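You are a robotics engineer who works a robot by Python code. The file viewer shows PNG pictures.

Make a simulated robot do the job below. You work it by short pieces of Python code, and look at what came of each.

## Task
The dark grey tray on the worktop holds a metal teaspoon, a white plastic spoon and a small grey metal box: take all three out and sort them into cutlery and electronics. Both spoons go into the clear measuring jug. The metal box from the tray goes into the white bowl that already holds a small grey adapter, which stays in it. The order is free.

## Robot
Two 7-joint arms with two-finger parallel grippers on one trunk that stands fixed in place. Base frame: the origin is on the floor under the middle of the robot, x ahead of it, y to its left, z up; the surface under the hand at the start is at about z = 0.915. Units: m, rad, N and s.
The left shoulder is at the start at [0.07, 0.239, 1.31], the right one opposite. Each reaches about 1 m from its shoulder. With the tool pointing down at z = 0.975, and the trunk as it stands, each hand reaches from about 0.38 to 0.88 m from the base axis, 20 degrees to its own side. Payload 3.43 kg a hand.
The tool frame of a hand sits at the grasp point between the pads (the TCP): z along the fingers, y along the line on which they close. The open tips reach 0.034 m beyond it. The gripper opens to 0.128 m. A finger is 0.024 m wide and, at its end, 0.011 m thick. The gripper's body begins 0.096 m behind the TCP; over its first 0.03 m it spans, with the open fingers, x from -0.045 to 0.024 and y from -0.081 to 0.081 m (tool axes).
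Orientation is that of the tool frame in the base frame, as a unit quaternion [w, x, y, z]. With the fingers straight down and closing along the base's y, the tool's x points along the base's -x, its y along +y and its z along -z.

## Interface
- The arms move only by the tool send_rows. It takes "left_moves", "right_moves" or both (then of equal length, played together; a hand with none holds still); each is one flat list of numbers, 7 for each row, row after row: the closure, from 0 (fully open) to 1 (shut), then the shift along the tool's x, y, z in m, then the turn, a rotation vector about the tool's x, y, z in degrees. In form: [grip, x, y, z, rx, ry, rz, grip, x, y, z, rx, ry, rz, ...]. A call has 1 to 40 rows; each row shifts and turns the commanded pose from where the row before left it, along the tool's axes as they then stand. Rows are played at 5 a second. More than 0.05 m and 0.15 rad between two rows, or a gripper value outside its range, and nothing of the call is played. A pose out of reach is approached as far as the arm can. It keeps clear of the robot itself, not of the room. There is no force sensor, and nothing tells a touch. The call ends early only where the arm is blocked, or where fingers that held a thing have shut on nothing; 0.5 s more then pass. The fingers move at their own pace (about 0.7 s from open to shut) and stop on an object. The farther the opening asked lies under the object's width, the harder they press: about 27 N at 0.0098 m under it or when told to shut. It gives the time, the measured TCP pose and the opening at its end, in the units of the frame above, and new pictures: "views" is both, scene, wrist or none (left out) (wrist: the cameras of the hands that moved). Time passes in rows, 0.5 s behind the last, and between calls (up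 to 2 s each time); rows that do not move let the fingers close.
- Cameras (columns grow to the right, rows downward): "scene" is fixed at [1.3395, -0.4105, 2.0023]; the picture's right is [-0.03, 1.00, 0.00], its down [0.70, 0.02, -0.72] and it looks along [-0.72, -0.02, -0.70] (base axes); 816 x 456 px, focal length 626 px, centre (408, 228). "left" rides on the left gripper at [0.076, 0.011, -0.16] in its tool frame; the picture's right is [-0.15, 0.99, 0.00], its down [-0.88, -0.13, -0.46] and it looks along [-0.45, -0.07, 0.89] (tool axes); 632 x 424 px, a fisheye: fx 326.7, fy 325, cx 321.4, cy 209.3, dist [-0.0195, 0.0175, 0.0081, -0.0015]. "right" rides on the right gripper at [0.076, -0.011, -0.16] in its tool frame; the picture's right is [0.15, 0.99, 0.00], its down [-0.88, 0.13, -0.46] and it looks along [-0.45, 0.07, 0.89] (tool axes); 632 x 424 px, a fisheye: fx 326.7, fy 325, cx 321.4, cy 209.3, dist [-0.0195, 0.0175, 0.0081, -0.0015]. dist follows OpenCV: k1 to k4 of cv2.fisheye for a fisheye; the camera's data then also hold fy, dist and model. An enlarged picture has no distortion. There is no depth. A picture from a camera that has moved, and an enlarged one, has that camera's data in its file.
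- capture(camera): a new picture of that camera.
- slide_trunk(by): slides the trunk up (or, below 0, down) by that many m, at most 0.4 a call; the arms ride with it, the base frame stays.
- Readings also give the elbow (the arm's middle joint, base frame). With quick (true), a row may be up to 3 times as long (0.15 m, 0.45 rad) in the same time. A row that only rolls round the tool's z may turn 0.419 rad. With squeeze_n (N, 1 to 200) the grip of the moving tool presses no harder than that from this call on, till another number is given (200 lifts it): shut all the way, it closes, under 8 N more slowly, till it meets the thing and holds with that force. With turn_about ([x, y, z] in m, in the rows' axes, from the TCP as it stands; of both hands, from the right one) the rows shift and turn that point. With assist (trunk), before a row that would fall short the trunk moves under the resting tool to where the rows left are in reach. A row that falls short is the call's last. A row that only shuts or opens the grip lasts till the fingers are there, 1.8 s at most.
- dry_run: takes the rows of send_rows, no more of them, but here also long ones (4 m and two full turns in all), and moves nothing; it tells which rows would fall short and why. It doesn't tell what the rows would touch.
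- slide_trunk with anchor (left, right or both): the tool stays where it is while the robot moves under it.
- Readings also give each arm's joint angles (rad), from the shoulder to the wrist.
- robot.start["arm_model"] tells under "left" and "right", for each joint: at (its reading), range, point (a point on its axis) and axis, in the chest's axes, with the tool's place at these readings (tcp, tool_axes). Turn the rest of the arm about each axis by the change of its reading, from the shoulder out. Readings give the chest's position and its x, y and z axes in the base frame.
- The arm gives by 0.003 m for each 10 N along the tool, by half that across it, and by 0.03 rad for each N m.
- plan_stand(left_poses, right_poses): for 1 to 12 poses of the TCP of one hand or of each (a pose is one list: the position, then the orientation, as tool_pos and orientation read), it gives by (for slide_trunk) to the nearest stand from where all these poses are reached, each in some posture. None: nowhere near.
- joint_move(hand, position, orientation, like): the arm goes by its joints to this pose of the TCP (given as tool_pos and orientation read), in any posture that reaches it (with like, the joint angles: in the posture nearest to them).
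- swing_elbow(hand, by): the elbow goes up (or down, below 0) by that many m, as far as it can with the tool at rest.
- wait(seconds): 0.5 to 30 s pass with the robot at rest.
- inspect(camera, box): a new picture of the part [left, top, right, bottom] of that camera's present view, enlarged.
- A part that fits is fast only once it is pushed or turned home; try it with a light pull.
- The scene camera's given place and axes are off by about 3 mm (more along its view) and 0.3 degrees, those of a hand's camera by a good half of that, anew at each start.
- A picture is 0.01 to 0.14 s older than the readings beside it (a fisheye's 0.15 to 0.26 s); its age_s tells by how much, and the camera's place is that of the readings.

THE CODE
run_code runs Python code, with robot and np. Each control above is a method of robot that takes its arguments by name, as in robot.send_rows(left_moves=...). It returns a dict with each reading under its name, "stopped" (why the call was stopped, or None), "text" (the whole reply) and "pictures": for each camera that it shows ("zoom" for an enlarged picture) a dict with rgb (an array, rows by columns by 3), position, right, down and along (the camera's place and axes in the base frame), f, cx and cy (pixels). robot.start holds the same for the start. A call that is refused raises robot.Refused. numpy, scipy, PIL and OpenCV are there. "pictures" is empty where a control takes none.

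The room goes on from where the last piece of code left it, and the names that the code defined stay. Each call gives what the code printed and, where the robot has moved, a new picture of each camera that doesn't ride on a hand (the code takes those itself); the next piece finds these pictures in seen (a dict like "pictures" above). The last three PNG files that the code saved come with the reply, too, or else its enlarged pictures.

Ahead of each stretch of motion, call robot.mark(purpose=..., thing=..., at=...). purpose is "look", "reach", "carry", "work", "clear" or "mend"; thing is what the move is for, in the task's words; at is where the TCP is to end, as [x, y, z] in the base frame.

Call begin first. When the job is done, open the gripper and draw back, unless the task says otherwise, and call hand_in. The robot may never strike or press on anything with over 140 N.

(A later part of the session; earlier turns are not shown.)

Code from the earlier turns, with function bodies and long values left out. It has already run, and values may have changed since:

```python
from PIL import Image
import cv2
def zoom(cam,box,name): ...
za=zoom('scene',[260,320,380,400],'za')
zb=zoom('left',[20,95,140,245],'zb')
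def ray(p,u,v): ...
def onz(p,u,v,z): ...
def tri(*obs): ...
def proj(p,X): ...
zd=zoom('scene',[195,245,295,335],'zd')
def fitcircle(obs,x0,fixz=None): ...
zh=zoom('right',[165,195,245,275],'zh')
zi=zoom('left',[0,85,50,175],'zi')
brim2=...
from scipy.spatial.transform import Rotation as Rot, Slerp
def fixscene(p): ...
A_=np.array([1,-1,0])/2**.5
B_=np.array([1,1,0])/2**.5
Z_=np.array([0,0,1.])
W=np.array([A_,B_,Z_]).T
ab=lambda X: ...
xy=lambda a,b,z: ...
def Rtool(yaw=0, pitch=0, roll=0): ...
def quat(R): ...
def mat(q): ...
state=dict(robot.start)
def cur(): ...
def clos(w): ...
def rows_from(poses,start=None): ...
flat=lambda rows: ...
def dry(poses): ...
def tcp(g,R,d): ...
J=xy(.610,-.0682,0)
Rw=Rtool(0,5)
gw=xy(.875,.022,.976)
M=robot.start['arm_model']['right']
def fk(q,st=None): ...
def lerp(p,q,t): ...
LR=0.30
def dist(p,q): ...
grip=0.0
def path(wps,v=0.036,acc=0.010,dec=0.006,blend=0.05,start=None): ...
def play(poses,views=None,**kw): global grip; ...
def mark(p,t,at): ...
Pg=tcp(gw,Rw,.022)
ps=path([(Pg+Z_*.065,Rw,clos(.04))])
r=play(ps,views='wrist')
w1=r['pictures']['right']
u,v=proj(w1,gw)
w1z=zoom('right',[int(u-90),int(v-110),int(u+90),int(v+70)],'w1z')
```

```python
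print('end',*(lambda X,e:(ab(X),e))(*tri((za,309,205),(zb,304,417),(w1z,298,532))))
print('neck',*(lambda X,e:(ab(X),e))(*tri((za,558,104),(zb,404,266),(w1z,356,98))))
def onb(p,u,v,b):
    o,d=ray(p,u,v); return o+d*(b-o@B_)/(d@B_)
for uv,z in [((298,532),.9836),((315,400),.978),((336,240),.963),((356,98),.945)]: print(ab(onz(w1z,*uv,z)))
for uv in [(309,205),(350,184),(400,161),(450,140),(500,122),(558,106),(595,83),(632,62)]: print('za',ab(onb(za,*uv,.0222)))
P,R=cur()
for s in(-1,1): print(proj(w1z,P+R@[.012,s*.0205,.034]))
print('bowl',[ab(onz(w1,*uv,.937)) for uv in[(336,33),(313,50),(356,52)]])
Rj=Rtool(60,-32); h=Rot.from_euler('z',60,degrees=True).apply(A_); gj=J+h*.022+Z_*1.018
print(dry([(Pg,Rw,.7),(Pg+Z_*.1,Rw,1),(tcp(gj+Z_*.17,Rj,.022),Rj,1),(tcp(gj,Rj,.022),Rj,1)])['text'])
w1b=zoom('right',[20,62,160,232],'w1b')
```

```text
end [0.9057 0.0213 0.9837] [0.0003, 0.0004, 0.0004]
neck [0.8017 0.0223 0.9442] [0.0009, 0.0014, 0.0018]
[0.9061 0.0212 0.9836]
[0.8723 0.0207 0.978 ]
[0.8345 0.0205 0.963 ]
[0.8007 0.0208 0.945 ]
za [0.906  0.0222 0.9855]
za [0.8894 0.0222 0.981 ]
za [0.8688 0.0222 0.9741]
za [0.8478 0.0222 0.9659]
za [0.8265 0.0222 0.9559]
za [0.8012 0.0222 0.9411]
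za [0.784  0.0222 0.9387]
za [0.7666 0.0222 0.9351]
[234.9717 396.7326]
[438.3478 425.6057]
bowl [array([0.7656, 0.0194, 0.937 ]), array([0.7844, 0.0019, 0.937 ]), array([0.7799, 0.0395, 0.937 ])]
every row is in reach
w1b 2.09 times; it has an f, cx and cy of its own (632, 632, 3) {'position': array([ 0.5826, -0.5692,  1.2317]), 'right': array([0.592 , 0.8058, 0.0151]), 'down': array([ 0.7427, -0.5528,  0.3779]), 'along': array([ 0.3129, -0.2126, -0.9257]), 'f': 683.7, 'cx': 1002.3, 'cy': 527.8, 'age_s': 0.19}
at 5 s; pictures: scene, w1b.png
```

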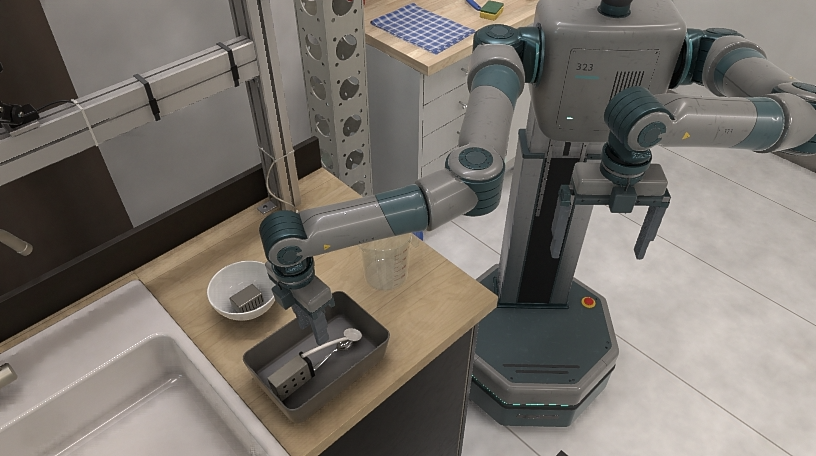

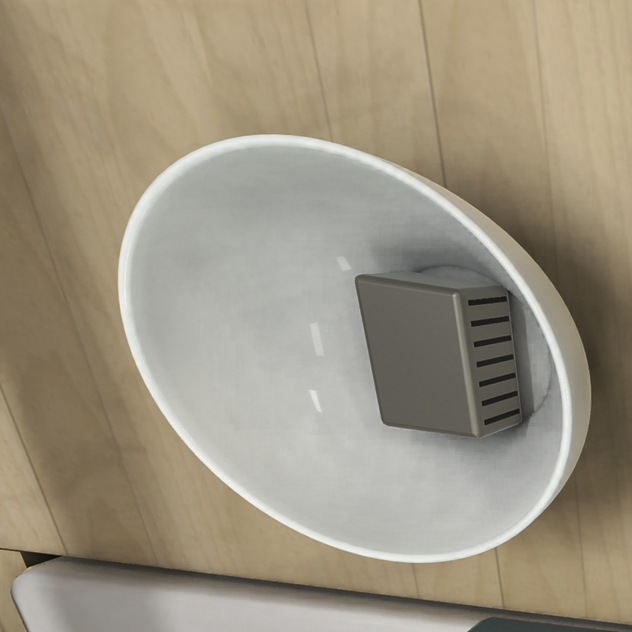

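```python
gw=xy(.874,.021,.975); Pg=tcp(gw,Rw,.021)
mark('reach','white plastic spoon',Pg)
ps=path([(Pg,Rw,clos(.03))]); ps+=[(Pg,Rw,1.0)]
r=play(ps,views='wrist',squeeze_n=20); w2=r['pictures']['right']; Image.fromarray(w2['rgb']).save('w2.png')
Pgw,Rgw=cur()
s2=zoom('scene',[260,310,390,400],'s2')
```

```text
rows 8 stopped None ab [0.8754 0.0206 0.998 ] err [-0.0004 -0.0004  0.0021] rot err [-0.2095 -0.0806  0.3188] w 0.0063 elbow [0.5705 0.1229 1.2639] [1.468, 0.105, 1.616, 1.093, 1.618, 1.569, 2.731] t 8.8
s2 5.07 times; it has an f, cx and cy of its own (456, 816, 3) {'position': array([ 1.3395, -0.4105,  2.0023]), 'right': array([-0.027 ,  0.9996,  0.    ]), 'down': array([ 0.6974,  0.0188, -0.7164]), 'along': array([-0.7162, -0.0193, -0.6977]), 'f': 3173.9, 'cx': 828.5, 'cy': -415.5, 'age_s': 0.041}
at 9 s; pictures: scene, w2.png, s2.png
```

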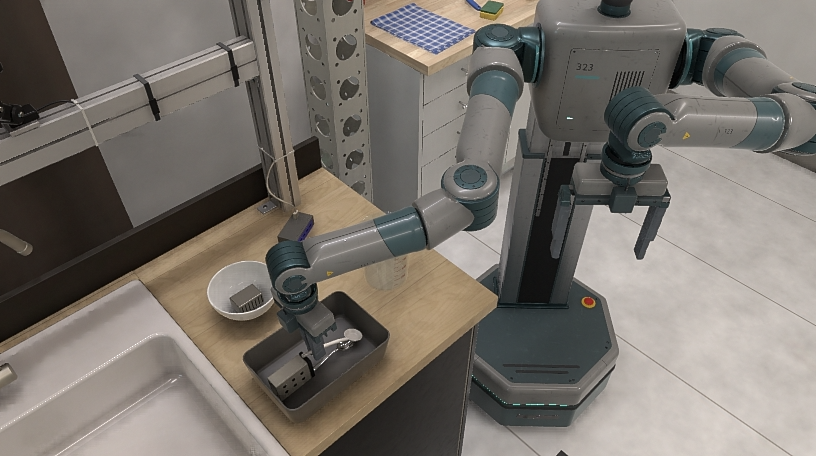

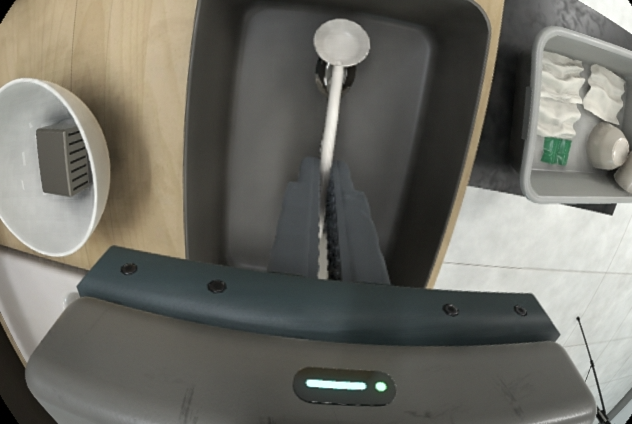

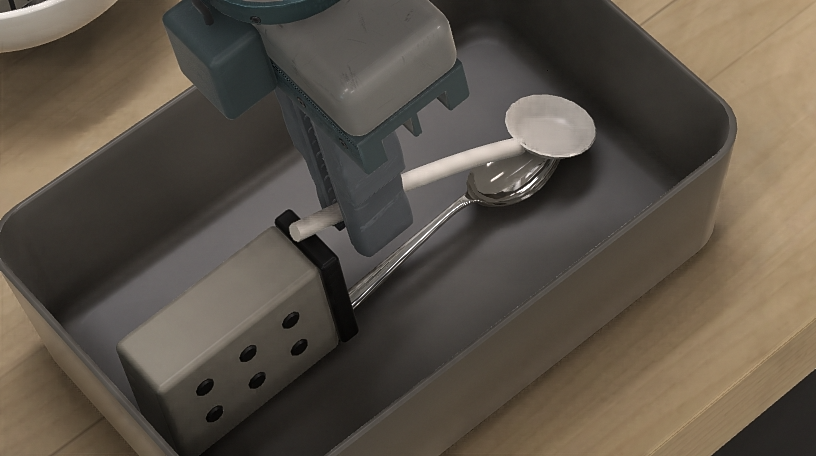

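```python
def jugclear(X):
    X=np.atleast_2d(X); r=np.linalg.norm(X[:,:2]-J[:2],axis=1); z=X[:,2]
    p0=np.array([.049,.915]);p1=np.array([.059,1.059]); d=p1-p0
    Q=np.c_[r,z]; t=np.clip((Q-p0)@d/(d@d),0,1)
    return np.linalg.norm(Q-(p0+t[:,None]*d),axis=1)-.001
def fingerpts(w):
    o=[]
    for z in np.linspace(.034,-.096,27):
        th=.011 if z>.005 else .019
        for x in(-.012,.012):
            for s in(-1,1): o+=[[x,s*w/2,z],[x,s*(w/2+th),z]]
    for x in(-.045,.024):
        for y in np.linspace(-.081,.081,15): o.append([x,y,-.096])
    return np.array(o)
sp=[xy(.783+.019*np.cos(t),.021+.019*np.sin(t),.938+.003*np.cos(t)) for t in np.linspace(0,6.28,16)]+[xy(.785,.021,.928),xy(.774,.021,.929),xy(.83,.021,.953),xy(.85,.021,.963),xy(.907,.021,.98),xy(.905,.021,.988)]
spT=(np.array(sp)-Pgw)@Rgw
Rj=Rtool(62,-35); h=Rot.from_euler('z',62,degrees=True).apply(A_); gj=J+h*.021+Z_*1.023
Pj=tcp(gj,Rj,.023)
Rm=lerp((Pj,Rw,1),(Pj,Rj,1),.35)[1]
ps=path([(Pgw+Z_*.10,Rw,1),(Pgw*.72+Pj*.28+Z_*.185,Rm,1),(Pj+Z_*.175,Rj,1)],blend=.06)
ps2=path([(Pj,Rj,1)],start=ps[-1],v=.03,dec=.004)
for P,R,g in ps+ps2:
    X=P+spT@R.T; F=P+fingerpts(.007)@R.T
    print(ab(P),round(X[:,2].min(),3),round(jugclear(X).min(),3),round(jugclear(F).min(),3))
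print(jugclear(Pj+fingerpts(.025)@Rj.T).min())
print(len(ps),len(ps2),dry(ps+ps2)['text'])
```

```text
[0.8754 0.0206 1.0034] 0.933 0.124 0.194
[0.8754 0.0206 1.0186] 0.949 0.123 0.198
[0.8754 0.0206 1.0436] 0.974 0.121 0.202
[0.8724 0.0197 1.0773] 1.007 0.115 0.199
[0.8612 0.0162 1.1109] 1.037 0.102 0.19
[0.8432 0.0106 1.1407] 1.062 0.085 0.179
[0.8232 0.0043 1.1656] 1.081 0.071 0.171
[ 0.8012 -0.0026  1.1842] 1.094 0.062 0.162
[ 0.7768 -0.0102  1.196 ] 1.101 0.053 0.151
[ 0.7504 -0.0185  1.2012] 1.101 0.044 0.136
[ 0.7232 -0.027   1.2043] 1.099 0.039 0.124
[ 0.696  -0.0355  1.2074] 1.098 0.042 0.117
[ 0.6711 -0.0433  1.2103] 1.098 0.046 0.115
[ 0.6506 -0.0497  1.2126] 1.097 0.047 0.117
[ 0.6347 -0.0547  1.2144] 1.097 0.047 0.12
[ 0.6232 -0.0583  1.2158] 1.097 0.045 0.124
[ 0.6162 -0.0605  1.2166] 1.097 0.044 0.126
[ 0.6137 -0.0613  1.2168] 1.097 0.043 0.127
[ 0.6137 -0.0613  1.2124] 1.093 0.039 0.123
[ 0.6137 -0.0613  1.1995] 1.08 0.029 0.111
[ 0.6137 -0.0613  1.1782] 1.059 0.021 0.091
[ 0.6137 -0.0613  1.1509] 1.031 0.019 0.067
[ 0.6137 -0.0613  1.1255] 1.006 0.017 0.047
[ 0.6137 -0.0613  1.1034] 0.984 0.016 0.029
[ 0.6137 -0.0613  1.0848] 0.965 0.014 0.019
[ 0.6137 -0.0613  1.0694] 0.95 0.013 0.017
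[ 0.6137 -0.0613  1.0575] 0.938 0.012 0.017
[ 0.6137 -0.0613  1.0489] 0.929 0.012 0.016
[ 0.6137 -0.0613  1.0437] 0.924 0.011 0.016
[ 0.6137 -0.0613  1.0418] 0.922 0.011 0.015
0.011372837931626936
18 12 every row is in reach
at 9 s; pictures: scene
```

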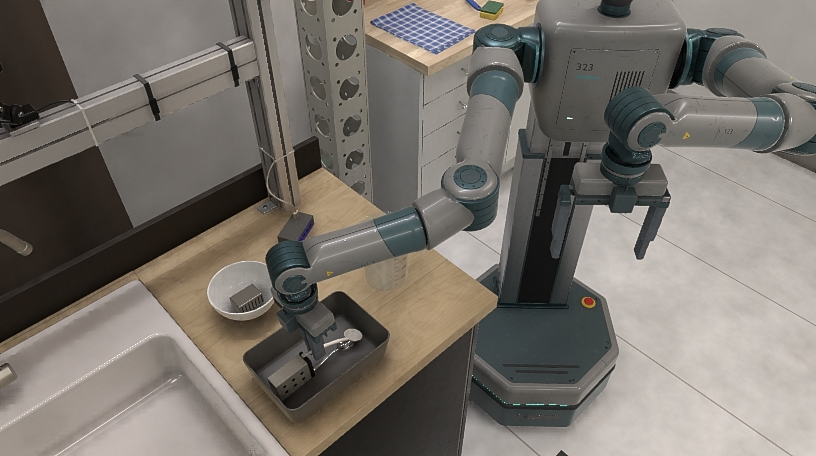

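```python
ps=path([(Pgw+Z_*.10,Rw,1),(Pgw*.72+Pj*.28+Z_*.178,Rm,1),(Pj+Z_*.163,Rj,1)],blend=.06)
print(min(jugclear(P+spT@R.T).min() for P,R,g in ps))
t=dry(ps+path([(Pj,Rj,1)],start=ps[-1]))['text']; print(t)
if t.startswith('every'):
    mark('carry','white plastic spoon',Pj)
    r=play(ps,views='wrist'); w3=r['pictures']['right']
    def overlay(p,sets,name):
        im=np.ascontiguousarray(p['rgb']).copy()
        for X,c in sets:
            for x in X:
                u,v=proj(p,x); cv2.circle(im,(int(round(u)),int(round(v))),1,c,-1)
        Image.fromarray(im).save(name)
    circ=lambda c,r,z:[np.array([c[0]+r*np.cos(t),c[1]+r*np.sin(t),z]) for t in np.linspace(0,6.283,30)]
    P,R=cur()
    sets=[(circ(J,.059,1.058),(255,0,0)),(circ(J,.05,.915),(0,0,255)),(P+spT@R.T,(0,200,0))]
    overlay(w3,sets,'w3.png')
    s3=fixscene(zoom('scene',[310,130,460,300],'s3')); overlay(s3,sets,'s3.png')
    s4=fixscene(zoom('scene',[260,320,380,400],'s4'))
```

```text
0.030120256978897336
every row is in reach
rows 18 stopped None ab [ 0.6134 -0.0613  1.2035] err [-0.0003  0.     -0.0013] rot err [0.1706 0.1959 0.0747] w 0.0063 elbow [0.4939 0.1258 1.5278] [2.11, -0.024, 1.635, 2.417, 1.536, 1.679, 0.496] t 12.7
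s3 2.68 times; it has an f, cx and cy of its own (456, 816, 3) {'position': array([ 1.3395, -0.4105,  2.0023]), 'right': array([-0.027 ,  0.9996,  0.    ]), 'down': array([ 0.6974,  0.0188, -0.7164]), 'along': array([-0.7162, -0.0193, -0.6977]), 'f': 1680.3, 'cx': 469.7, 'cy': 262.9, 'age_s': 0.054}
s4 5.70 times; it has an f, cx and cy of its own (456, 816, 3) {'position': array([ 1.3395, -0.4105,  2.0023]), 'right': array([-0.027 ,  0.9996,  0.    ]), 'down': array([ 0.6974,  0.0188, -0.7164]), 'along': array([-0.7162, -0.0193, -0.6977]), 'f': 3570.6, 'cx': 909.6, 'cy': -524.4, 'age_s': 0.054}
at 13 s; pictures: scene, w3.png, s3.png, s4.png
```

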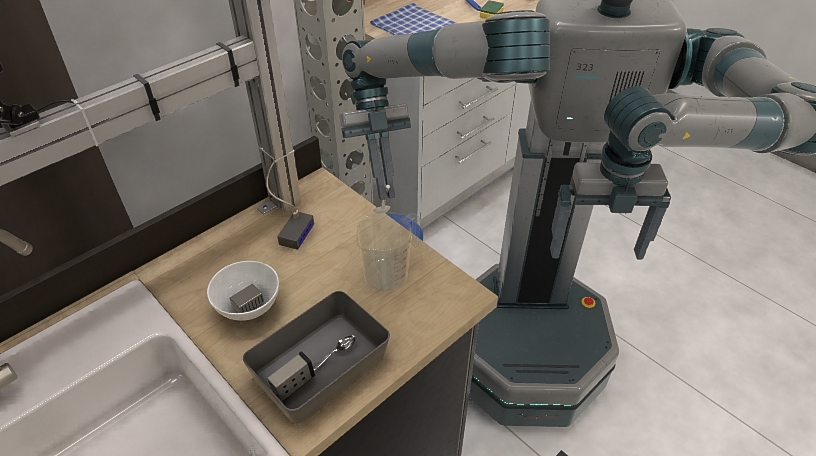

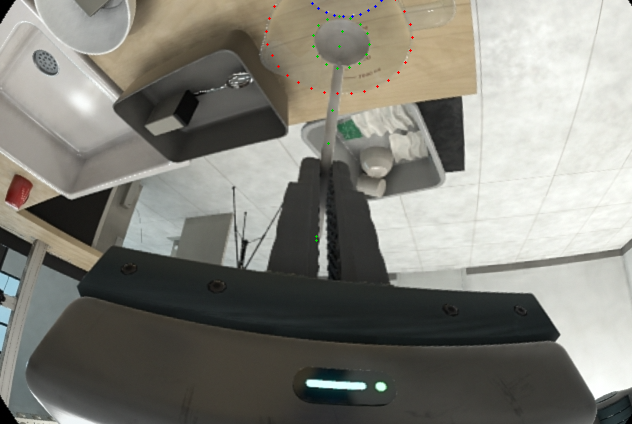

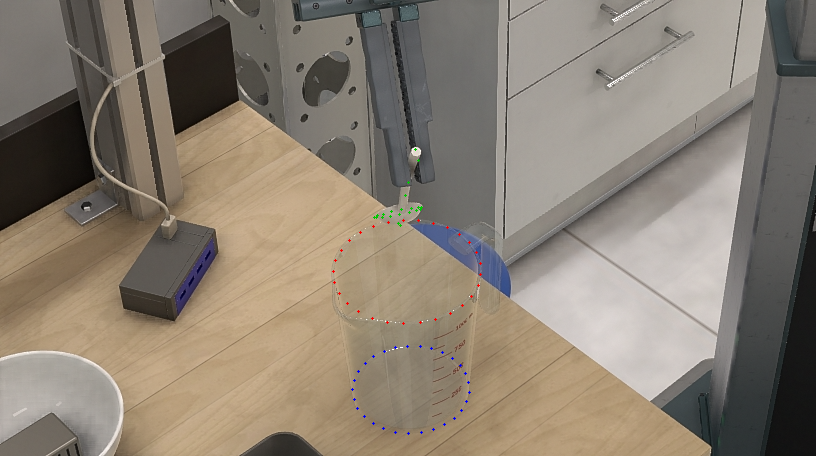

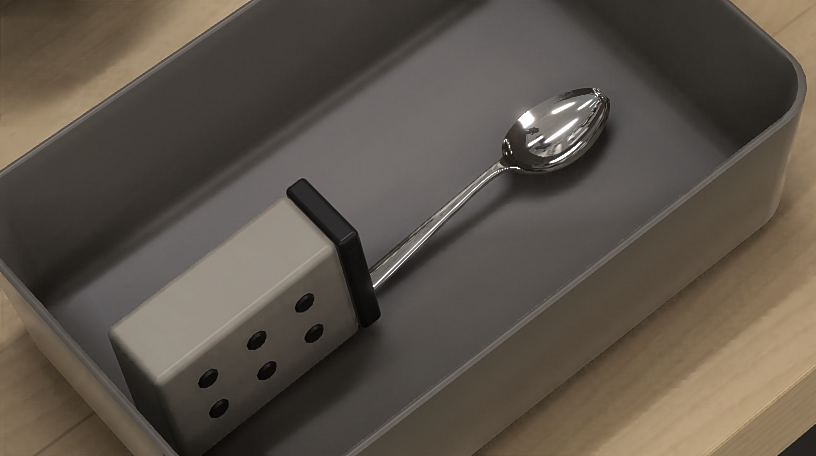

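```python
ps=path([(Pj,Rj,1)],v=.03,dec=.004)
t=dry(ps)['text']; print(t)
if t.startswith('every'):
    mark('carry','white plastic spoon',Pj)
    r=play(ps)
    if not r['stopped'] and np.linalg.norm(cur()[0]-Pj)<.006:
        mark('clear','white plastic spoon',Pj)
        r=play([(*cur(),clos(.024))],views='wrist'); w4=r['pictures']['right']; Image.fromarray(w4['rgb']).save('w4.png')
    s3=fixscene(zoom('scene',[335,190,445,300],'s3'))
```

```text
every row is in reach
rows 11 stopped None ab [ 0.6153 -0.0615  1.0418] err [ 0.0017 -0.0002 -0.    ] rot err [-0.2789  0.0257 -0.2766] w 0.0063 elbow [0.5681 0.1112 1.4009] [1.824, 0.131, 2.0, 2.419, 1.927, 1.672, 0.262] t 15.3
rows 1 stopped None ab [ 0.6145 -0.0624  1.0432] err [-0.0008 -0.0008  0.0014] rot err [ 0.0783 -0.3634  0.0757] w 0.024 elbow [0.5733 0.1073 1.401 ] [1.824, 0.134, 2.002, 2.421, 1.929, 1.677, 0.257] t 15.8
s3 4.15 times; it has an f, cx and cy of its own (456, 816, 3) {'position': array([ 1.3395, -0.4105,  2.0023]), 'right': array([-0.027 ,  0.9996,  0.    ]), 'down': array([ 0.6974,  0.0188, -0.7164]), 'along': array([-0.7162, -0.0193, -0.6977]), 'f': 2596.8, 'cx': 482.6, 'cy': 157.5, 'age_s': 0.051}
at 16 s; pictures: scene, w4.png, s3.png
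```

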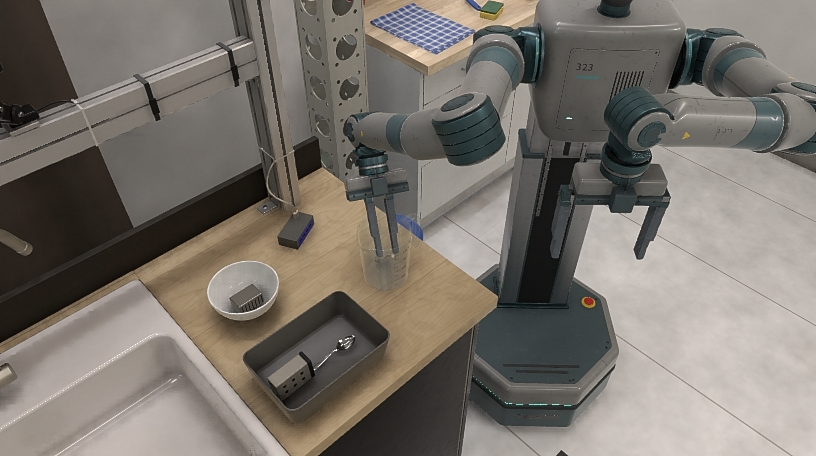

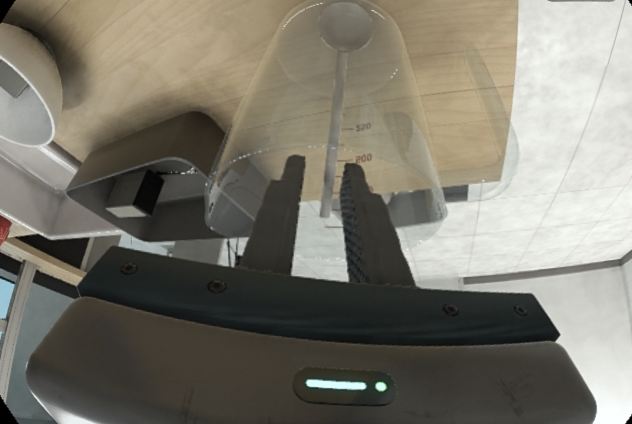

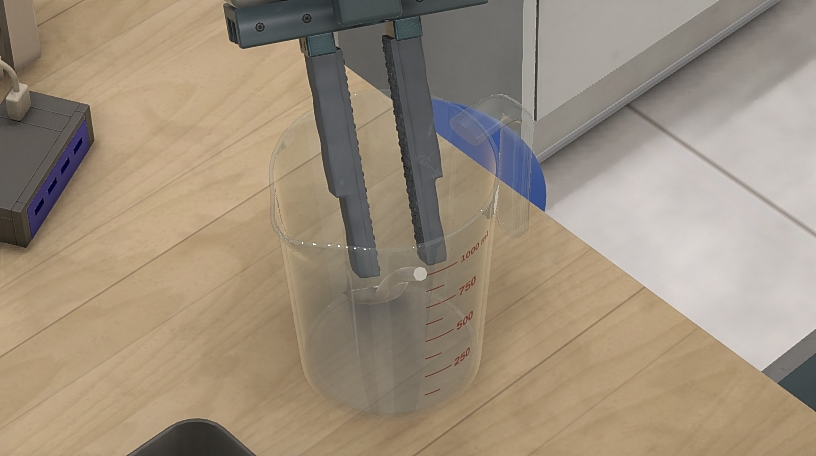

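```python
fixscene(s4)
brim3=[(w1b,*a) for a in [(270,138),(190,158),(138,210),(122,280),(150,375),(230,475),(330,538),(440,558),(520,530),(565,450),(560,350),(500,245),(400,168)]]
x,e=fitcircle(brim2+brim3,[.48,-.78,.075,.98]);print('bowl',x,e,ab([x[0],x[1],x[3]])); BC=np.array([x[0],x[1],0])
sil={'zd':[(zd,*a) for a in[(375,383),(330,378),(290,360),(255,330),(420,379),(470,361),(520,328),(560,278),(577,235)]],'zi':[(zi,*a) for a in[(150,133),(220,176),(280,228),(330,296),(356,370),(345,425),(310,470),(260,502)]],'zh':[(zh,*a) for a in[(350,172),(400,210),(450,280),(478,360)]],'w':[(w1b,*a) for a in[(590,400),(585,345),(565,280),(530,228)]]}
for z in np.arange(.92,.985,.005): print(round(z,3),[round(min(np.linalg.norm(onz(*o,z)[:2]-BC[:2]) for o in s),4) for s in sil.values()])
T=lambda *o:(lambda X,e:(ab(X),e))(*tri(*o))
print('A',T((zd,444,197),(w1b,357,276)),'B',T((zd,494,245),(w1b,460,291)),'C',T((zd,378,317),(w1b,477,435)),'D',T((zd,331,267),(w1b,383,426)))
print('Bbot',T((zd,502,288),(w1b,511,291),(zh,390,278)))
for uv in[(420,269),(460,264),(545,335),(552,380),(535,414)]: print([round(np.linalg.norm(onz(w1b,*uv,z)[:2]-BC[:2]),4) for z in(.92,.923)])
print('cap',T((s4,303,179),(w1z,242,484)),T((s4,357,233),(w1z,359,502)),T((s4,286,191),(w1z,239,508)),T((s4,340,246),(w1z,356,526)),T((s4,381,315),(w1z,353,434)))
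print('far',T((s4,109,328),(w1,288,264)),T((s4,160,386),(w1,318,268)))
print('body',ab(onz(w1z,243,516,.975)),ab(onz(w1z,351,532,.975)))
```

```text
bowl [ 0.4822 -0.7749  0.073   0.983 ] 0.0029168013614988136 [ 0.8889 -0.2069  0.983 ]
0.92 [np.float64(0.0395), np.float64(0.0321), np.float64(0.0467), np.float64(0.0463)]
0.925 [np.float64(0.0435), np.float64(0.0383), np.float64(0.0499), np.float64(0.0492)]
0.93 [np.float64(0.0475), np.float64(0.0446), np.float64(0.0532), np.float64(0.0521)]
0.935 [np.float64(0.0516), np.float64(0.0508), np.float64(0.0563), np.float64(0.055)]
0.94 [np.float64(0.0556), np.float64(0.0571), np.float64(0.0588), np.float64(0.0577)]
0.945 [np.float64(0.0592), np.float64(0.0618), np.float64(0.0614), np.float64(0.0601)]
0.95 [np.float64(0.0626), np.float64(0.0656), np.float64(0.0641), np.float64(0.0627)]
0.955 [np.float64(0.0656), np.float64(0.0683), np.float64(0.0668), np.float64(0.0653)]
0.96 [np.float64(0.0679), np.float64(0.0706), np.float64(0.0686), np.float64(0.0679)]
0.965 [np.float64(0.0702), np.float64(0.073), np.float64(0.0705), np.float64(0.0705)]
0.97 [np.float64(0.0716), np.float64(0.0739), np.float64(0.0725), np.float64(0.0732)]
0.975 [np.float64(0.0733), np.float64(0.0754), np.float64(0.0747), np.float64(0.0759)]
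0.98 [np.float64(0.0752), np.float64(0.0776), np.float64(0.077), np.float64(0.0787)]
A (array([ 0.8609, -0.2298,  0.9479]), [0.0003, 0.0003]) B (array([ 0.8607, -0.192 ,  0.948 ]), [0.0002, 0.0002]) C (array([ 0.9184, -0.1925,  0.9486]), [0.0003, 0.0003]) D (array([ 0.9189, -0.227 ,  0.9518]), [0.0007, 0.0007])
Bbot (array([ 0.862 , -0.191 ,  0.9202]), [0.0004, 0.0003, 0.0002])
[np.float64(0.0365), np.float64(0.0356)]
[np.float64(0.035), np.float64(0.0352)]
[np.float64(0.0304), np.float64(0.0324)]
[np.float64(0.0312), np.float64(0.0327)]
[np.float64(0.0334), np.float64(0.0338)]
cap (array([0.8979, 0.0053, 0.9748]), [0.0003, 0.0003]) (array([0.898 , 0.0364, 0.9761]), [0.0001, 0.0001]) (array([0.9048, 0.0053, 0.9746]), [0.0002, 0.0002]) (array([0.9051, 0.0366, 0.9759]), [0.0001, 0.0001]) (array([0.8943, 0.0364, 0.9217]), [0.0002, 0.0002])
far (array([0.9785, 0.0068, 0.9714]), [0.0001, 0.0001]) (array([0.979 , 0.0356, 0.9706]), [0.0003, 0.0003])
body [0.9069 0.0065 0.975 ] [0.9072 0.0357 0.975 ]
at 16 s; pictures: none, as the robot has not moved
```

```python
BC=xy(.890,-.2085,0)
pz=np.array([.921,.925,.93,.935,.94,.945,.95,.955,.96,.97,.983]); pr=np.array([.031,.035,.041,.0465,.051,.0555,.059,.062,.0645,.0685,.0715])
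def ground(X):
    r=np.linalg.norm(X[:,:2]-BC[:2],axis=1); g=np.where(r<.076,np.interp(r,pr,pz),.915)
    Y=X@W; on=(Y[:,0]>.8605)&(Y[:,0]<.9195)&(Y[:,1]>-.228)&(Y[:,1]<-.191)
    return X[:,2]-g, np.where(on,X[:,2]-.9497,1)
hx,hy,hz=.0415,.0155,.027
bx=np.array([[x,y,z] for x in np.linspace(-hx,hx,9) for y in np.linspace(-hy,hy,31) for z in np.linspace(-hz,hz,55) if abs(abs(y)-hy)<1e-9 or abs(abs(z)-hz)<1e-9])
Rb0=Rot.from_rotvec(B_*np.radians(3)).as_matrix()@W; Cb0=xy(.9372,.021,.9468)
print(ab(Rb0[:,2]))
Rgb=Rtool(0,-8); Pgb=Cb0+Rb0[:,2]*(hz-.018)+A_*.001-Rgb[:,2]*.034
def boxpose(th,lat,z):
    Rb=Rot.from_rotvec(-A_*np.radians(th)).as_matrix()@W; C=BC-B_*lat+Z_*z
    D=Rb@Rb0.T
    return C,Rb,C+D@(Pgb-Cb0),D@Rgb
for th in(30,40,45,50,55):
  for lat in(.006,.01,.014,.018,.022):
    C,Rb,P,R=boxpose(th,lat,1.0); g1,g2=ground(C+bx@Rb.T); dz=min(g1.min(),g2.min())
    C,Rb,P,R=boxpose(th,lat,1-dz); f1,f2=ground(P+fingerpts(.04)@R.T)
    print(th,lat,'z',round(1-dz,4),'gap wall/adapter',round(g1.min()-dz,4),round(g2.min()-dz,4),'fingers',round(f1.min(),4),round(f2.min(),4),ab(R[:,2]))
```

```text
[ 0.0523 -0.      0.9986]
30 0.006 z 0.9808 gap wall/adapter 0.0188 0.0 fingers 0.0479 0.027 [ 0.1908 -0.4908 -0.8501]
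30 0.01 z 0.9808 gap wall/adapter 0.0181 0.0 fingers 0.0502 0.027 [ 0.1908 -0.4908 -0.8501]
30 0.014 z 0.9808 gap wall/adapter 0.0162 0.0 fingers 0.0502 0.0215 [ 0.1908 -0.4908 -0.8501]
30 0.018 z 0.9808 gap wall/adapter 0.0116 0.0 fingers 0.0502 0.0215 [ 0.1908 -0.4908 -0.8501]
30 0.022 z 0.9756 gap wall/adapter 0.0007 0.0 fingers 0.045 0.0163 [ 0.1908 -0.4908 -0.8501]
40 0.006 z 0.9803 gap wall/adapter 0.0178 0.0 fingers 0.0263 0.023 [ 0.1908 -0.631  -0.752 ]
40 0.01 z 0.9803 gap wall/adapter 0.0167 0.0 fingers 0.0301 0.023 [ 0.1908 -0.631  -0.752 ]
40 0.014 z 0.9803 gap wall/adapter 0.0153 0.0 fingers 0.0339 0.0159 [ 0.1908 -0.631  -0.752 ]
40 0.018 z 0.975 gap wall/adapter 0.0075 0.0 fingers 0.0323 0.0105 [ 0.1908 -0.631  -0.752 ]
40 0.022 z 0.9743 gap wall/adapter 0.0 0.0039 fingers 0.0367 0.0098 [ 0.1908 -0.631  -0.752 ]
45 0.006 z 0.9798 gap wall/adapter 0.0171 0.0 fingers 0.0156 0.0207 [ 0.1908 -0.6941 -0.6941]
45 0.01 z 0.9798 gap wall/adapter 0.0158 0.0 fingers 0.0197 0.0129 [ 0.1908 -0.6941 -0.6941]
45 0.014 z 0.9769 gap wall/adapter 0.0113 0.0 fingers 0.0212 0.0101 [ 0.1908 -0.6941 -0.6941]
45 0.018 z 0.9727 gap wall/adapter 0.0048 0.0 fingers 0.0211 0.0058 [ 0.1908 -0.6941 -0.6941]
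45 0.022 z 0.9733 gap wall/adapter 0.0 0.0049 fingers 0.0259 0.0065 [ 0.1908 -0.6941 -0.6941]
50 0.006 z 0.9789 gap wall/adapter 0.0163 0.0 fingers 0.0083 0.0183 [ 0.1908 -0.752  -0.631 ]
50 0.01 z 0.9776 gap wall/adapter 0.0135 0.0 fingers 0.0101 0.0085 [ 0.1908 -0.752  -0.631 ]
50 0.014 z 0.9744 gap wall/adapter 0.0082 0.0 fingers 0.0101 0.0053 [ 0.1908 -0.752  -0.631 ]
50 0.018 z 0.9706 gap wall/adapter 0.0019 0.0 fingers 0.0094 0.0015 [ 0.1908 -0.752  -0.631 ]
50 0.022 z 0.9718 gap wall/adapter 0.0 0.0045 fingers 0.0138 0.0027 [ 0.1908 -0.752  -0.631 ]
55 0.006 z 0.9779 gap wall/adapter 0.0154 0.0 fingers 0.0006 0.0067 [ 0.1908 -0.8041 -0.563 ]
55 0.01 z 0.975 gap wall/adapter 0.0107 0.0 fingers 0.0005 0.0038 [ 0.1908 -0.8041 -0.563 ]
55 0.014 z 0.9721 gap wall/adapter 0.0055 0.0 fingers 0.0005 0.0009 [ 0.1908 -0.8041 -0.563 ]
55 0.018 z 0.9693 gap wall/adapter 0.0001 0.0 fingers 0.0004 -0.0019 [ 0.1908 -0.8041 -0.563 ]
55 0.022 z 0.972 gap wall/adapter 0.0 0.0056 fingers 0.006 0.0008 [ 0.1908 -0.8041 -0.563 ]
at 16 s; pictures: none, as the robot has not moved
```

```python
P0,R0=cur()
Pup=P0+Z_*.085+A_*.006
ps=path([(Pup,R0,clos(.024)),(Pgb-Rgb[:,2]*.085,Rgb,clos(.058)),(Pgb,Rgb,clos(.058))],blend=[.045,.045],dec=.005)
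for P,R,g in ps:
    F=P+fingerpts((1-g)*.128)@R.T; print(ab(P),round(F[:,2].min(),3),round(jugclear(F).min(),3))
C,Rb,Pb,Rpb=boxpose(45,.020,.9735)
t=dry(ps+[(Pgb+Z_*.1,Rgb,1),(Pb+Z_*.07,Rpb,1),(Pb,Rpb,1),(Pb-Rpb[:,2]*.06,Rpb,1)])['text']; print(len(ps),t)
if t.startswith('every') and min(jugclear(P+fingerpts((1-g)*.128)@R.T).min() for P,R,g in ps)>.008:
    mark('reach','small grey metal box',Pgb)
    r=play(ps,views='wrist'); w5=r['pictures']['right']; Image.fromarray(w5['rgb']).save('w5.png')
    s5=fixscene(zoom('scene',[240,310,370,410],'s5'))
```

```text
[ 0.6149 -0.0624  1.0486] 1.014 0.011
[ 0.6159 -0.0624  1.0639] 1.029 0.012
[ 0.6178 -0.0623  1.089 ] 1.054 0.014
[ 0.6325 -0.0589  1.1181] 1.083 0.026
[ 0.6635 -0.0505  1.1204] 1.084 0.026
[ 0.6941 -0.042   1.1149] 1.078 0.032
[ 0.7247 -0.0336  1.1094] 1.072 0.057
[ 0.7552 -0.0251  1.1038] 1.066 0.084
[ 0.7858 -0.0167  1.0983] 1.06 0.114
[ 0.8163 -0.0082  1.0928] 1.055 0.145
[0.8469 0.0002 1.0872] 1.05 0.176
[0.8774 0.0086 1.0817] 1.045 0.204
[0.9053 0.0162 1.0722] 1.036 0.225
[0.9225 0.0202 1.0516] 1.016 0.232
[0.9283 0.021  1.0299] 0.995 0.23
[0.9307 0.021  1.0125] 0.977 0.228
[0.9325 0.021  0.9999] 0.965 0.228
[0.9335 0.021  0.9922] 0.957 0.228
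[0.9339 0.021  0.9895] 0.954 0.228
19 every row is in reach
rows 19 stopped None ab [0.9335 0.0235 0.9886] err [-0.0005  0.0025 -0.0009] rot err [ 0.0884 -0.2188  0.26  ] w 0.0564 elbow [0.5764 0.1164 1.295 ] [1.562, 0.129, 1.822, 1.061, 1.515, 1.215, 2.735] t 20.0
s5 4.56 times; it has an f, cx and cy of its own (456, 816, 3) {'position': array([ 1.3395, -0.4105,  2.0023]), 'right': array([-0.027 ,  0.9996,  0.    ]), 'down': array([ 0.6974,  0.0188, -0.7164]), 'along': array([-0.7162, -0.0193, -0.6977]), 'f': 2856.5, 'cx': 877.7, 'cy': -373.9, 'age_s': 0.047}
at 20 s; pictures: scene, w5.png, s5.png
```

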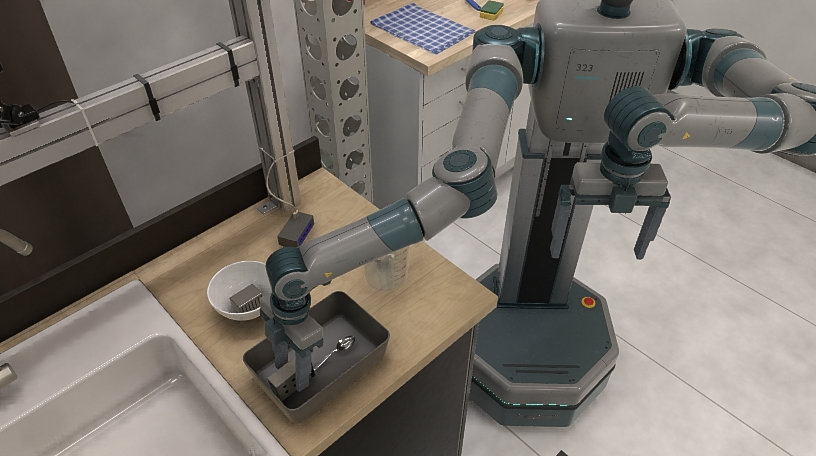

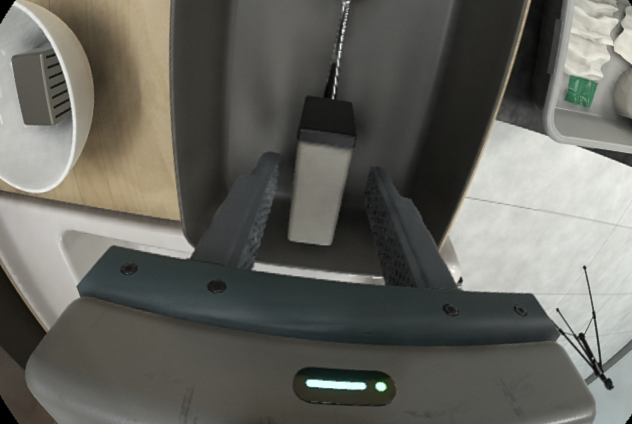

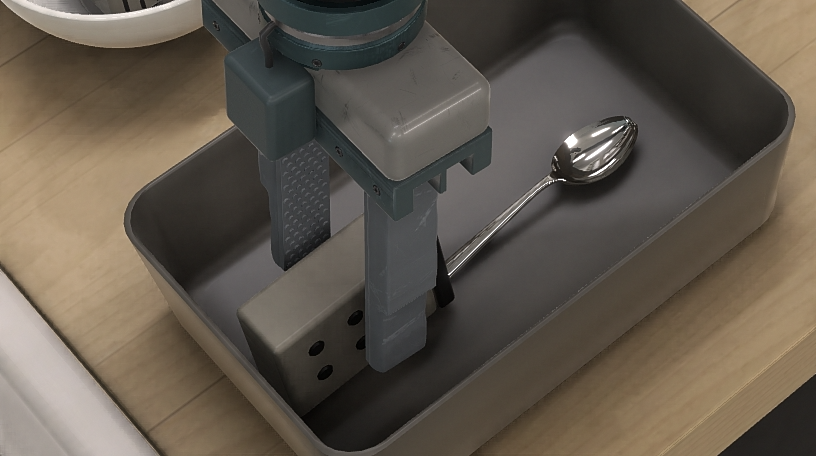

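```python
print([ab(onz(w5,*uv,z)) for uv,z in[((298,141),.975),((353,149),.975),((288,239),.971),((332,245),.971)]])
mark('reach','small grey metal box',Pgb)
Pq=Pgb+B_*.0005
r=play([(Pq,Rgb,clos(.042)),(Pq,Rgb,1.0)],squeeze_n=27)
if .024<r['right_gripper_width']<.034:
    Pg2,Rg2=cur()
    ps=path([(Pg2+Z_*.105-A_*.008,Rgb,1),(Pb+Z_*.10+B_*.03,Rpb,1),(Pb+Z_*.05,Rpb,1)],blend=[.045,.05])
    bT=(Cb0+bx@Rb0.T-Pgb)@Rgb
    for P,R,g in ps:
        Y=(P+bT@R.T)@W; print(Y.min(0),Y.max(0))
    print(dry(ps)['text'])
```

```text
[array([0.9069, 0.0047, 0.975 ]), array([0.907 , 0.0346, 0.975 ]), array([0.9798, 0.0053, 0.971 ]), array([0.9803, 0.0351, 0.971 ])]
rows 2 stopped None ab [0.9349 0.0203 0.9872] err [ 0.0009 -0.0012 -0.0023] rot err [ 0.071   0.1411 -0.3572] w 0.0295 elbow [0.5807 0.1155 1.2968] [1.562, 0.134, 1.822, 1.058, 1.513, 1.218, 2.724] t 20.8
[0.8946 0.0044 0.9206] [0.9806 0.036  0.9792]
[0.8935 0.0045 0.9359] [0.9795 0.036  0.9944]
[0.8916 0.0046 0.9611] [0.9775 0.0359 1.0195]
[0.8887 0.0019 0.9949] [0.9745 0.0335 1.0535]
[ 0.8825 -0.0257  1.0193] [0.968  0.0107 1.0798]
[ 0.8764 -0.0623  1.0225] [ 0.9616 -0.02    1.085 ]
[ 0.8705 -0.0985  1.025 ] [ 0.9553 -0.051   1.0887]
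[ 0.8647 -0.1341  1.0286] [ 0.949  -0.082   1.0925]
[ 0.8588 -0.169   1.0332] [ 0.9427 -0.1133  1.0965]
[ 0.8534 -0.2013  1.0369] [ 0.9368 -0.1429  1.0989]
[ 0.8495 -0.2293  1.0317] [ 0.9326 -0.1695  1.0922]
[ 0.8485 -0.2443  1.0172] [ 0.9315 -0.1842  1.0773]
[ 0.8485 -0.2521  1.0042] [ 0.9315 -0.192   1.0643]
[ 0.8485 -0.2569  0.9963] [ 0.9315 -0.1967  1.0564]
[ 0.8485 -0.2586  0.9934] [ 0.9315 -0.1984  1.0536]
every row is in reach
at 21 s; pictures: scene
```

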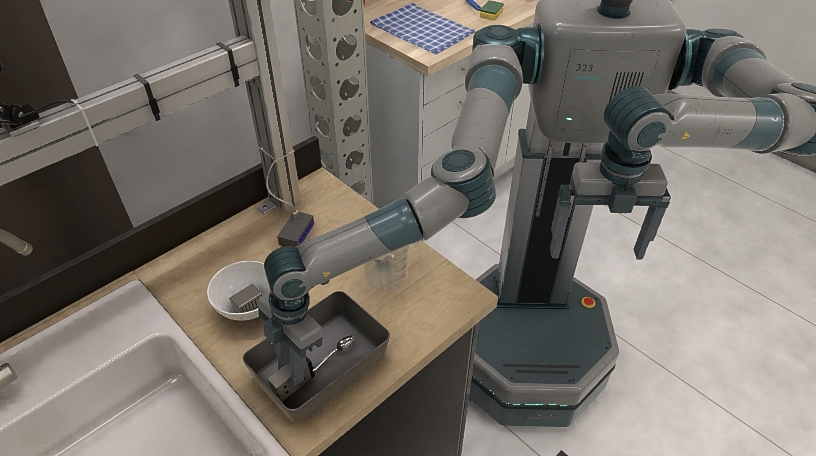

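```python
ps=path([(Pg2+Z_*.098-A_*.006,Rgb,1),(Pb+Z_*.085+B_*.02,Rpb,1),(Pb+Z_*.028,Rpb,1)],blend=[.04,.05],v=.032,acc=.008)
t=dry(ps)['text']; print(t)
if t.startswith('every'):
    mark('carry','small grey metal box',Pb)
    r=play(ps,views='wrist'); w6=r['pictures']['right']
    P,R=cur()
    cn=np.array([[x,y,z] for x in(-hx,hx) for y in(-hy,hy) for z in(-hz,hz)]); cT=(Cb0+cn@Rb0.T-Pgb)@Rgb
    adp=[xy(a,b,.9497) for a in(.8605,.9195) for b in(-.228,-.191)]
    sets=[(circ(BC,.073,.983),(255,0,0)),(adp,(0,0,255)),(P+cT@R.T,(0,255,0))]
    overlay(w6,sets,'w6.png')
    s6=fixscene(zoom('scene',[195,230,305,335],'s6')); overlay(s6,sets,'s6.png')
    s7=fixscene(zoom('scene',[260,320,380,400],'s7x')); import os; os.remove('s7x.png')
    l7=zoom('left',[55,120,115,210],'l7')
```

```text
every row is in reach
rows 16 stopped stopped in row 7 (right hand): the held thing left the tool; the commanded pose is now the measured one ab [ 0.9157 -0.0437  1.0867] err [0.0312 0.1548 0.0552] rot err [-30.6612   2.2792   5.2706] w 0.0003 elbow [0.5596 0.1406 1.3366] [1.642, 0.063, 1.663, 1.218, 1.328, 1.255, 2.662] t 22.6
s6 4.34 times; it has an f, cx and cy of its own (456, 816, 3) {'position': array([ 1.3395, -0.4105,  2.0023]), 'right': array([-0.027 ,  0.9996,  0.    ]), 'down': array([ 0.6974,  0.0188, -0.7164]), 'along': array([-0.7162, -0.0193, -0.6977]), 'f': 2720.5, 'cx': 1094.2, 'cy': -8.7, 'age_s': 0.051}
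s7x 5.70 times; it has an f, cx and cy of its own (456, 816, 3) {'position': array([ 1.3395, -0.4105,  2.0023]), 'right': array([-0.027 ,  0.9996,  0.    ]), 'down': array([ 0.6974,  0.0188, -0.7164]), 'along': array([-0.7162, -0.0193, -0.6977]), 'f': 3570.6, 'cx': 909.6, 'cy': -524.4, 'age_s': 0.051}
l7 5.15 times; it has an f, cx and cy of its own (632, 632, 3) {'position': array([ 0.5373, -0.0993,  1.4315]), 'right': array([0.1459, 0.9893, 0.0017]), 'down': array([ 0.8818, -0.1308,  0.4532]), 'along': array([ 0.4485, -0.0647, -0.8914]), 'f': 1684.0, 'cx': 1866.5, 'cy': 627.3, 'age_s': 0.24}
at 23 s; pictures: scene, w6.png, s6.png, l7.png
```

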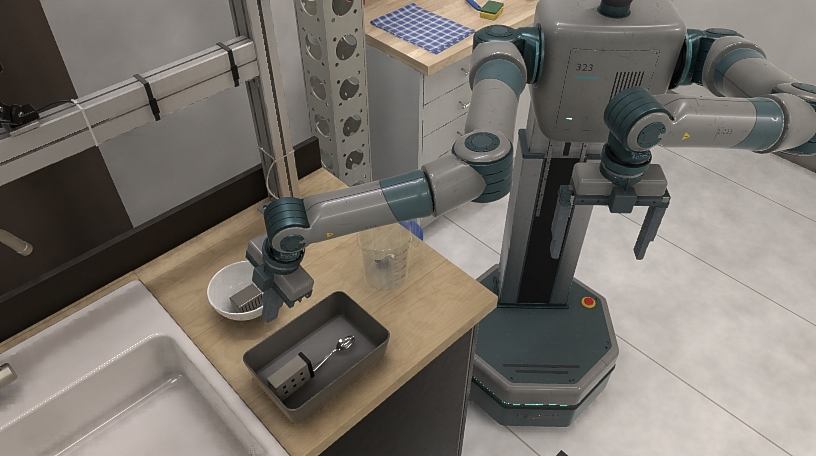

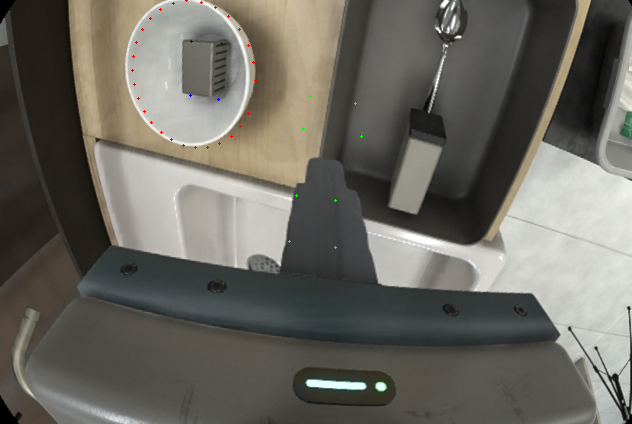

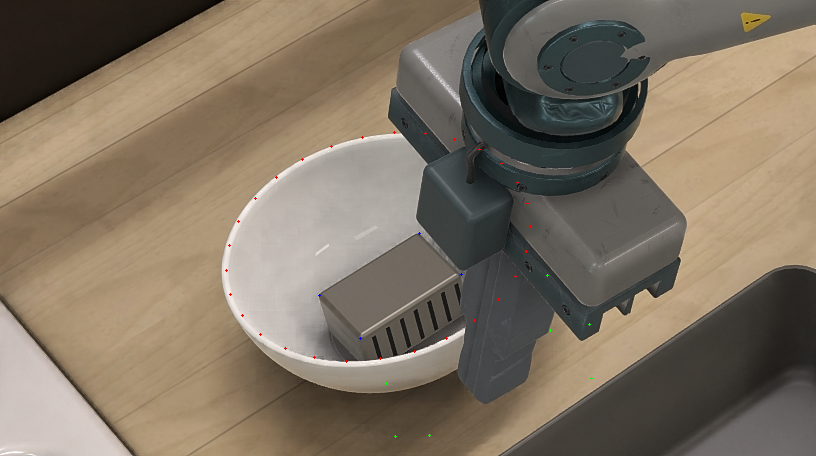

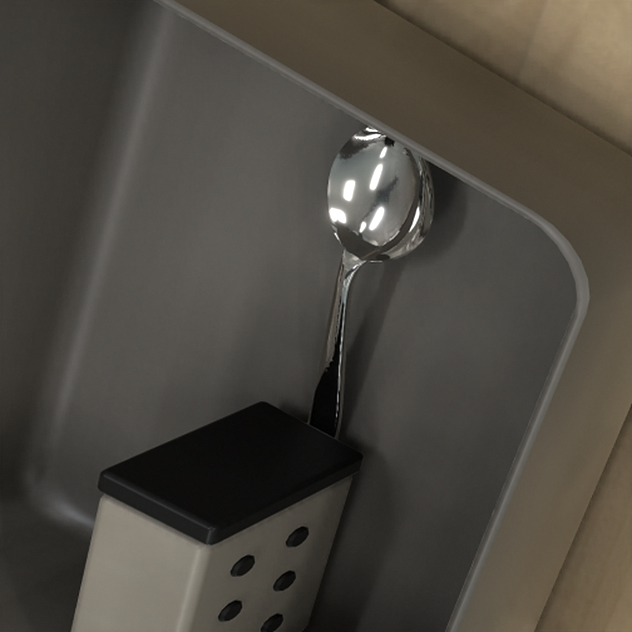

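```python
print(r['text'])
s7=fixscene(zoom('scene',[260,320,380,400],'s7'))
d=np.abs(s7['rgb'].astype(int)-s4['rgb'].astype(int)); Image.fromarray(np.clip(d*4,0,255).astype(np.uint8)).save('diff.png')
w7=zoom('right',[360,90,480,230],'w7')
```

```text
time_s: 22.6
left_tool_pos: [0.6104, -0.1112, 1.272]
left_orientation: [-0.001, 0.001, 1.0, 0.002]
left_gripper_width: 0.1282
left_joint angles: [1.848, -0.028, -1.428, 1.21, 1.785, -1.792, 1.281]
left_elbow: [0.4777, 0.1992, 1.4303]
right_tool_pos: [0.6166, -0.6784, 1.0867]
right_orientation: [0.023, 0.37, 0.918, -0.14]
right_gripper_width: 0.0003
right_joint angles: [1.642, 0.063, 1.663, 1.218, 1.328, 1.255, 2.662]
right_elbow: [0.4951, -0.2963, 1.3366]
right joints allow a turn about the tool's z of: [0.349, -6.283]
trunk travel left (down, up): [-0.79, 0.15]
chest position: [0.007, -0.001, 1.3089]
chest axes: [[1.0, 0.0, -0.0051], [0.0, 1.0, 0.0017], [0.0051, -0.0017, 1.0]]
stopped in row 7 (right hand): the held thing left the tool; the commanded pose is now the measured one
s7 5.70 times; it has an f, cx and cy of its own (456, 816, 3) {'position': array([ 1.3395, -0.4105,  2.0023]), 'right': array([-0.027 ,  0.9996,  0.    ]), 'down': array([ 0.6974,  0.0188, -0.7164]), 'along': array([-0.7162, -0.0193, -0.6977]), 'f': 3570.6, 'cx': 909.6, 'cy': -524.4, 'age_s': 0.051}
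w7 3.93 times; it has an f, cx and cy of its own (632, 632, 3) {'position': array([ 0.5623, -0.5905,  1.2313]), 'right': array([ 0.5715,  0.7784, -0.2599]), 'down': array([ 0.756 , -0.3762,  0.5357]), 'along': array([ 0.3192, -0.5026, -0.8034]), 'f': 1283.7, 'cx': -119.2, 'cy': 542.4, 'age_s': 0.193}
at 23 s; pictures: s7.png, diff.png, w7.png
```

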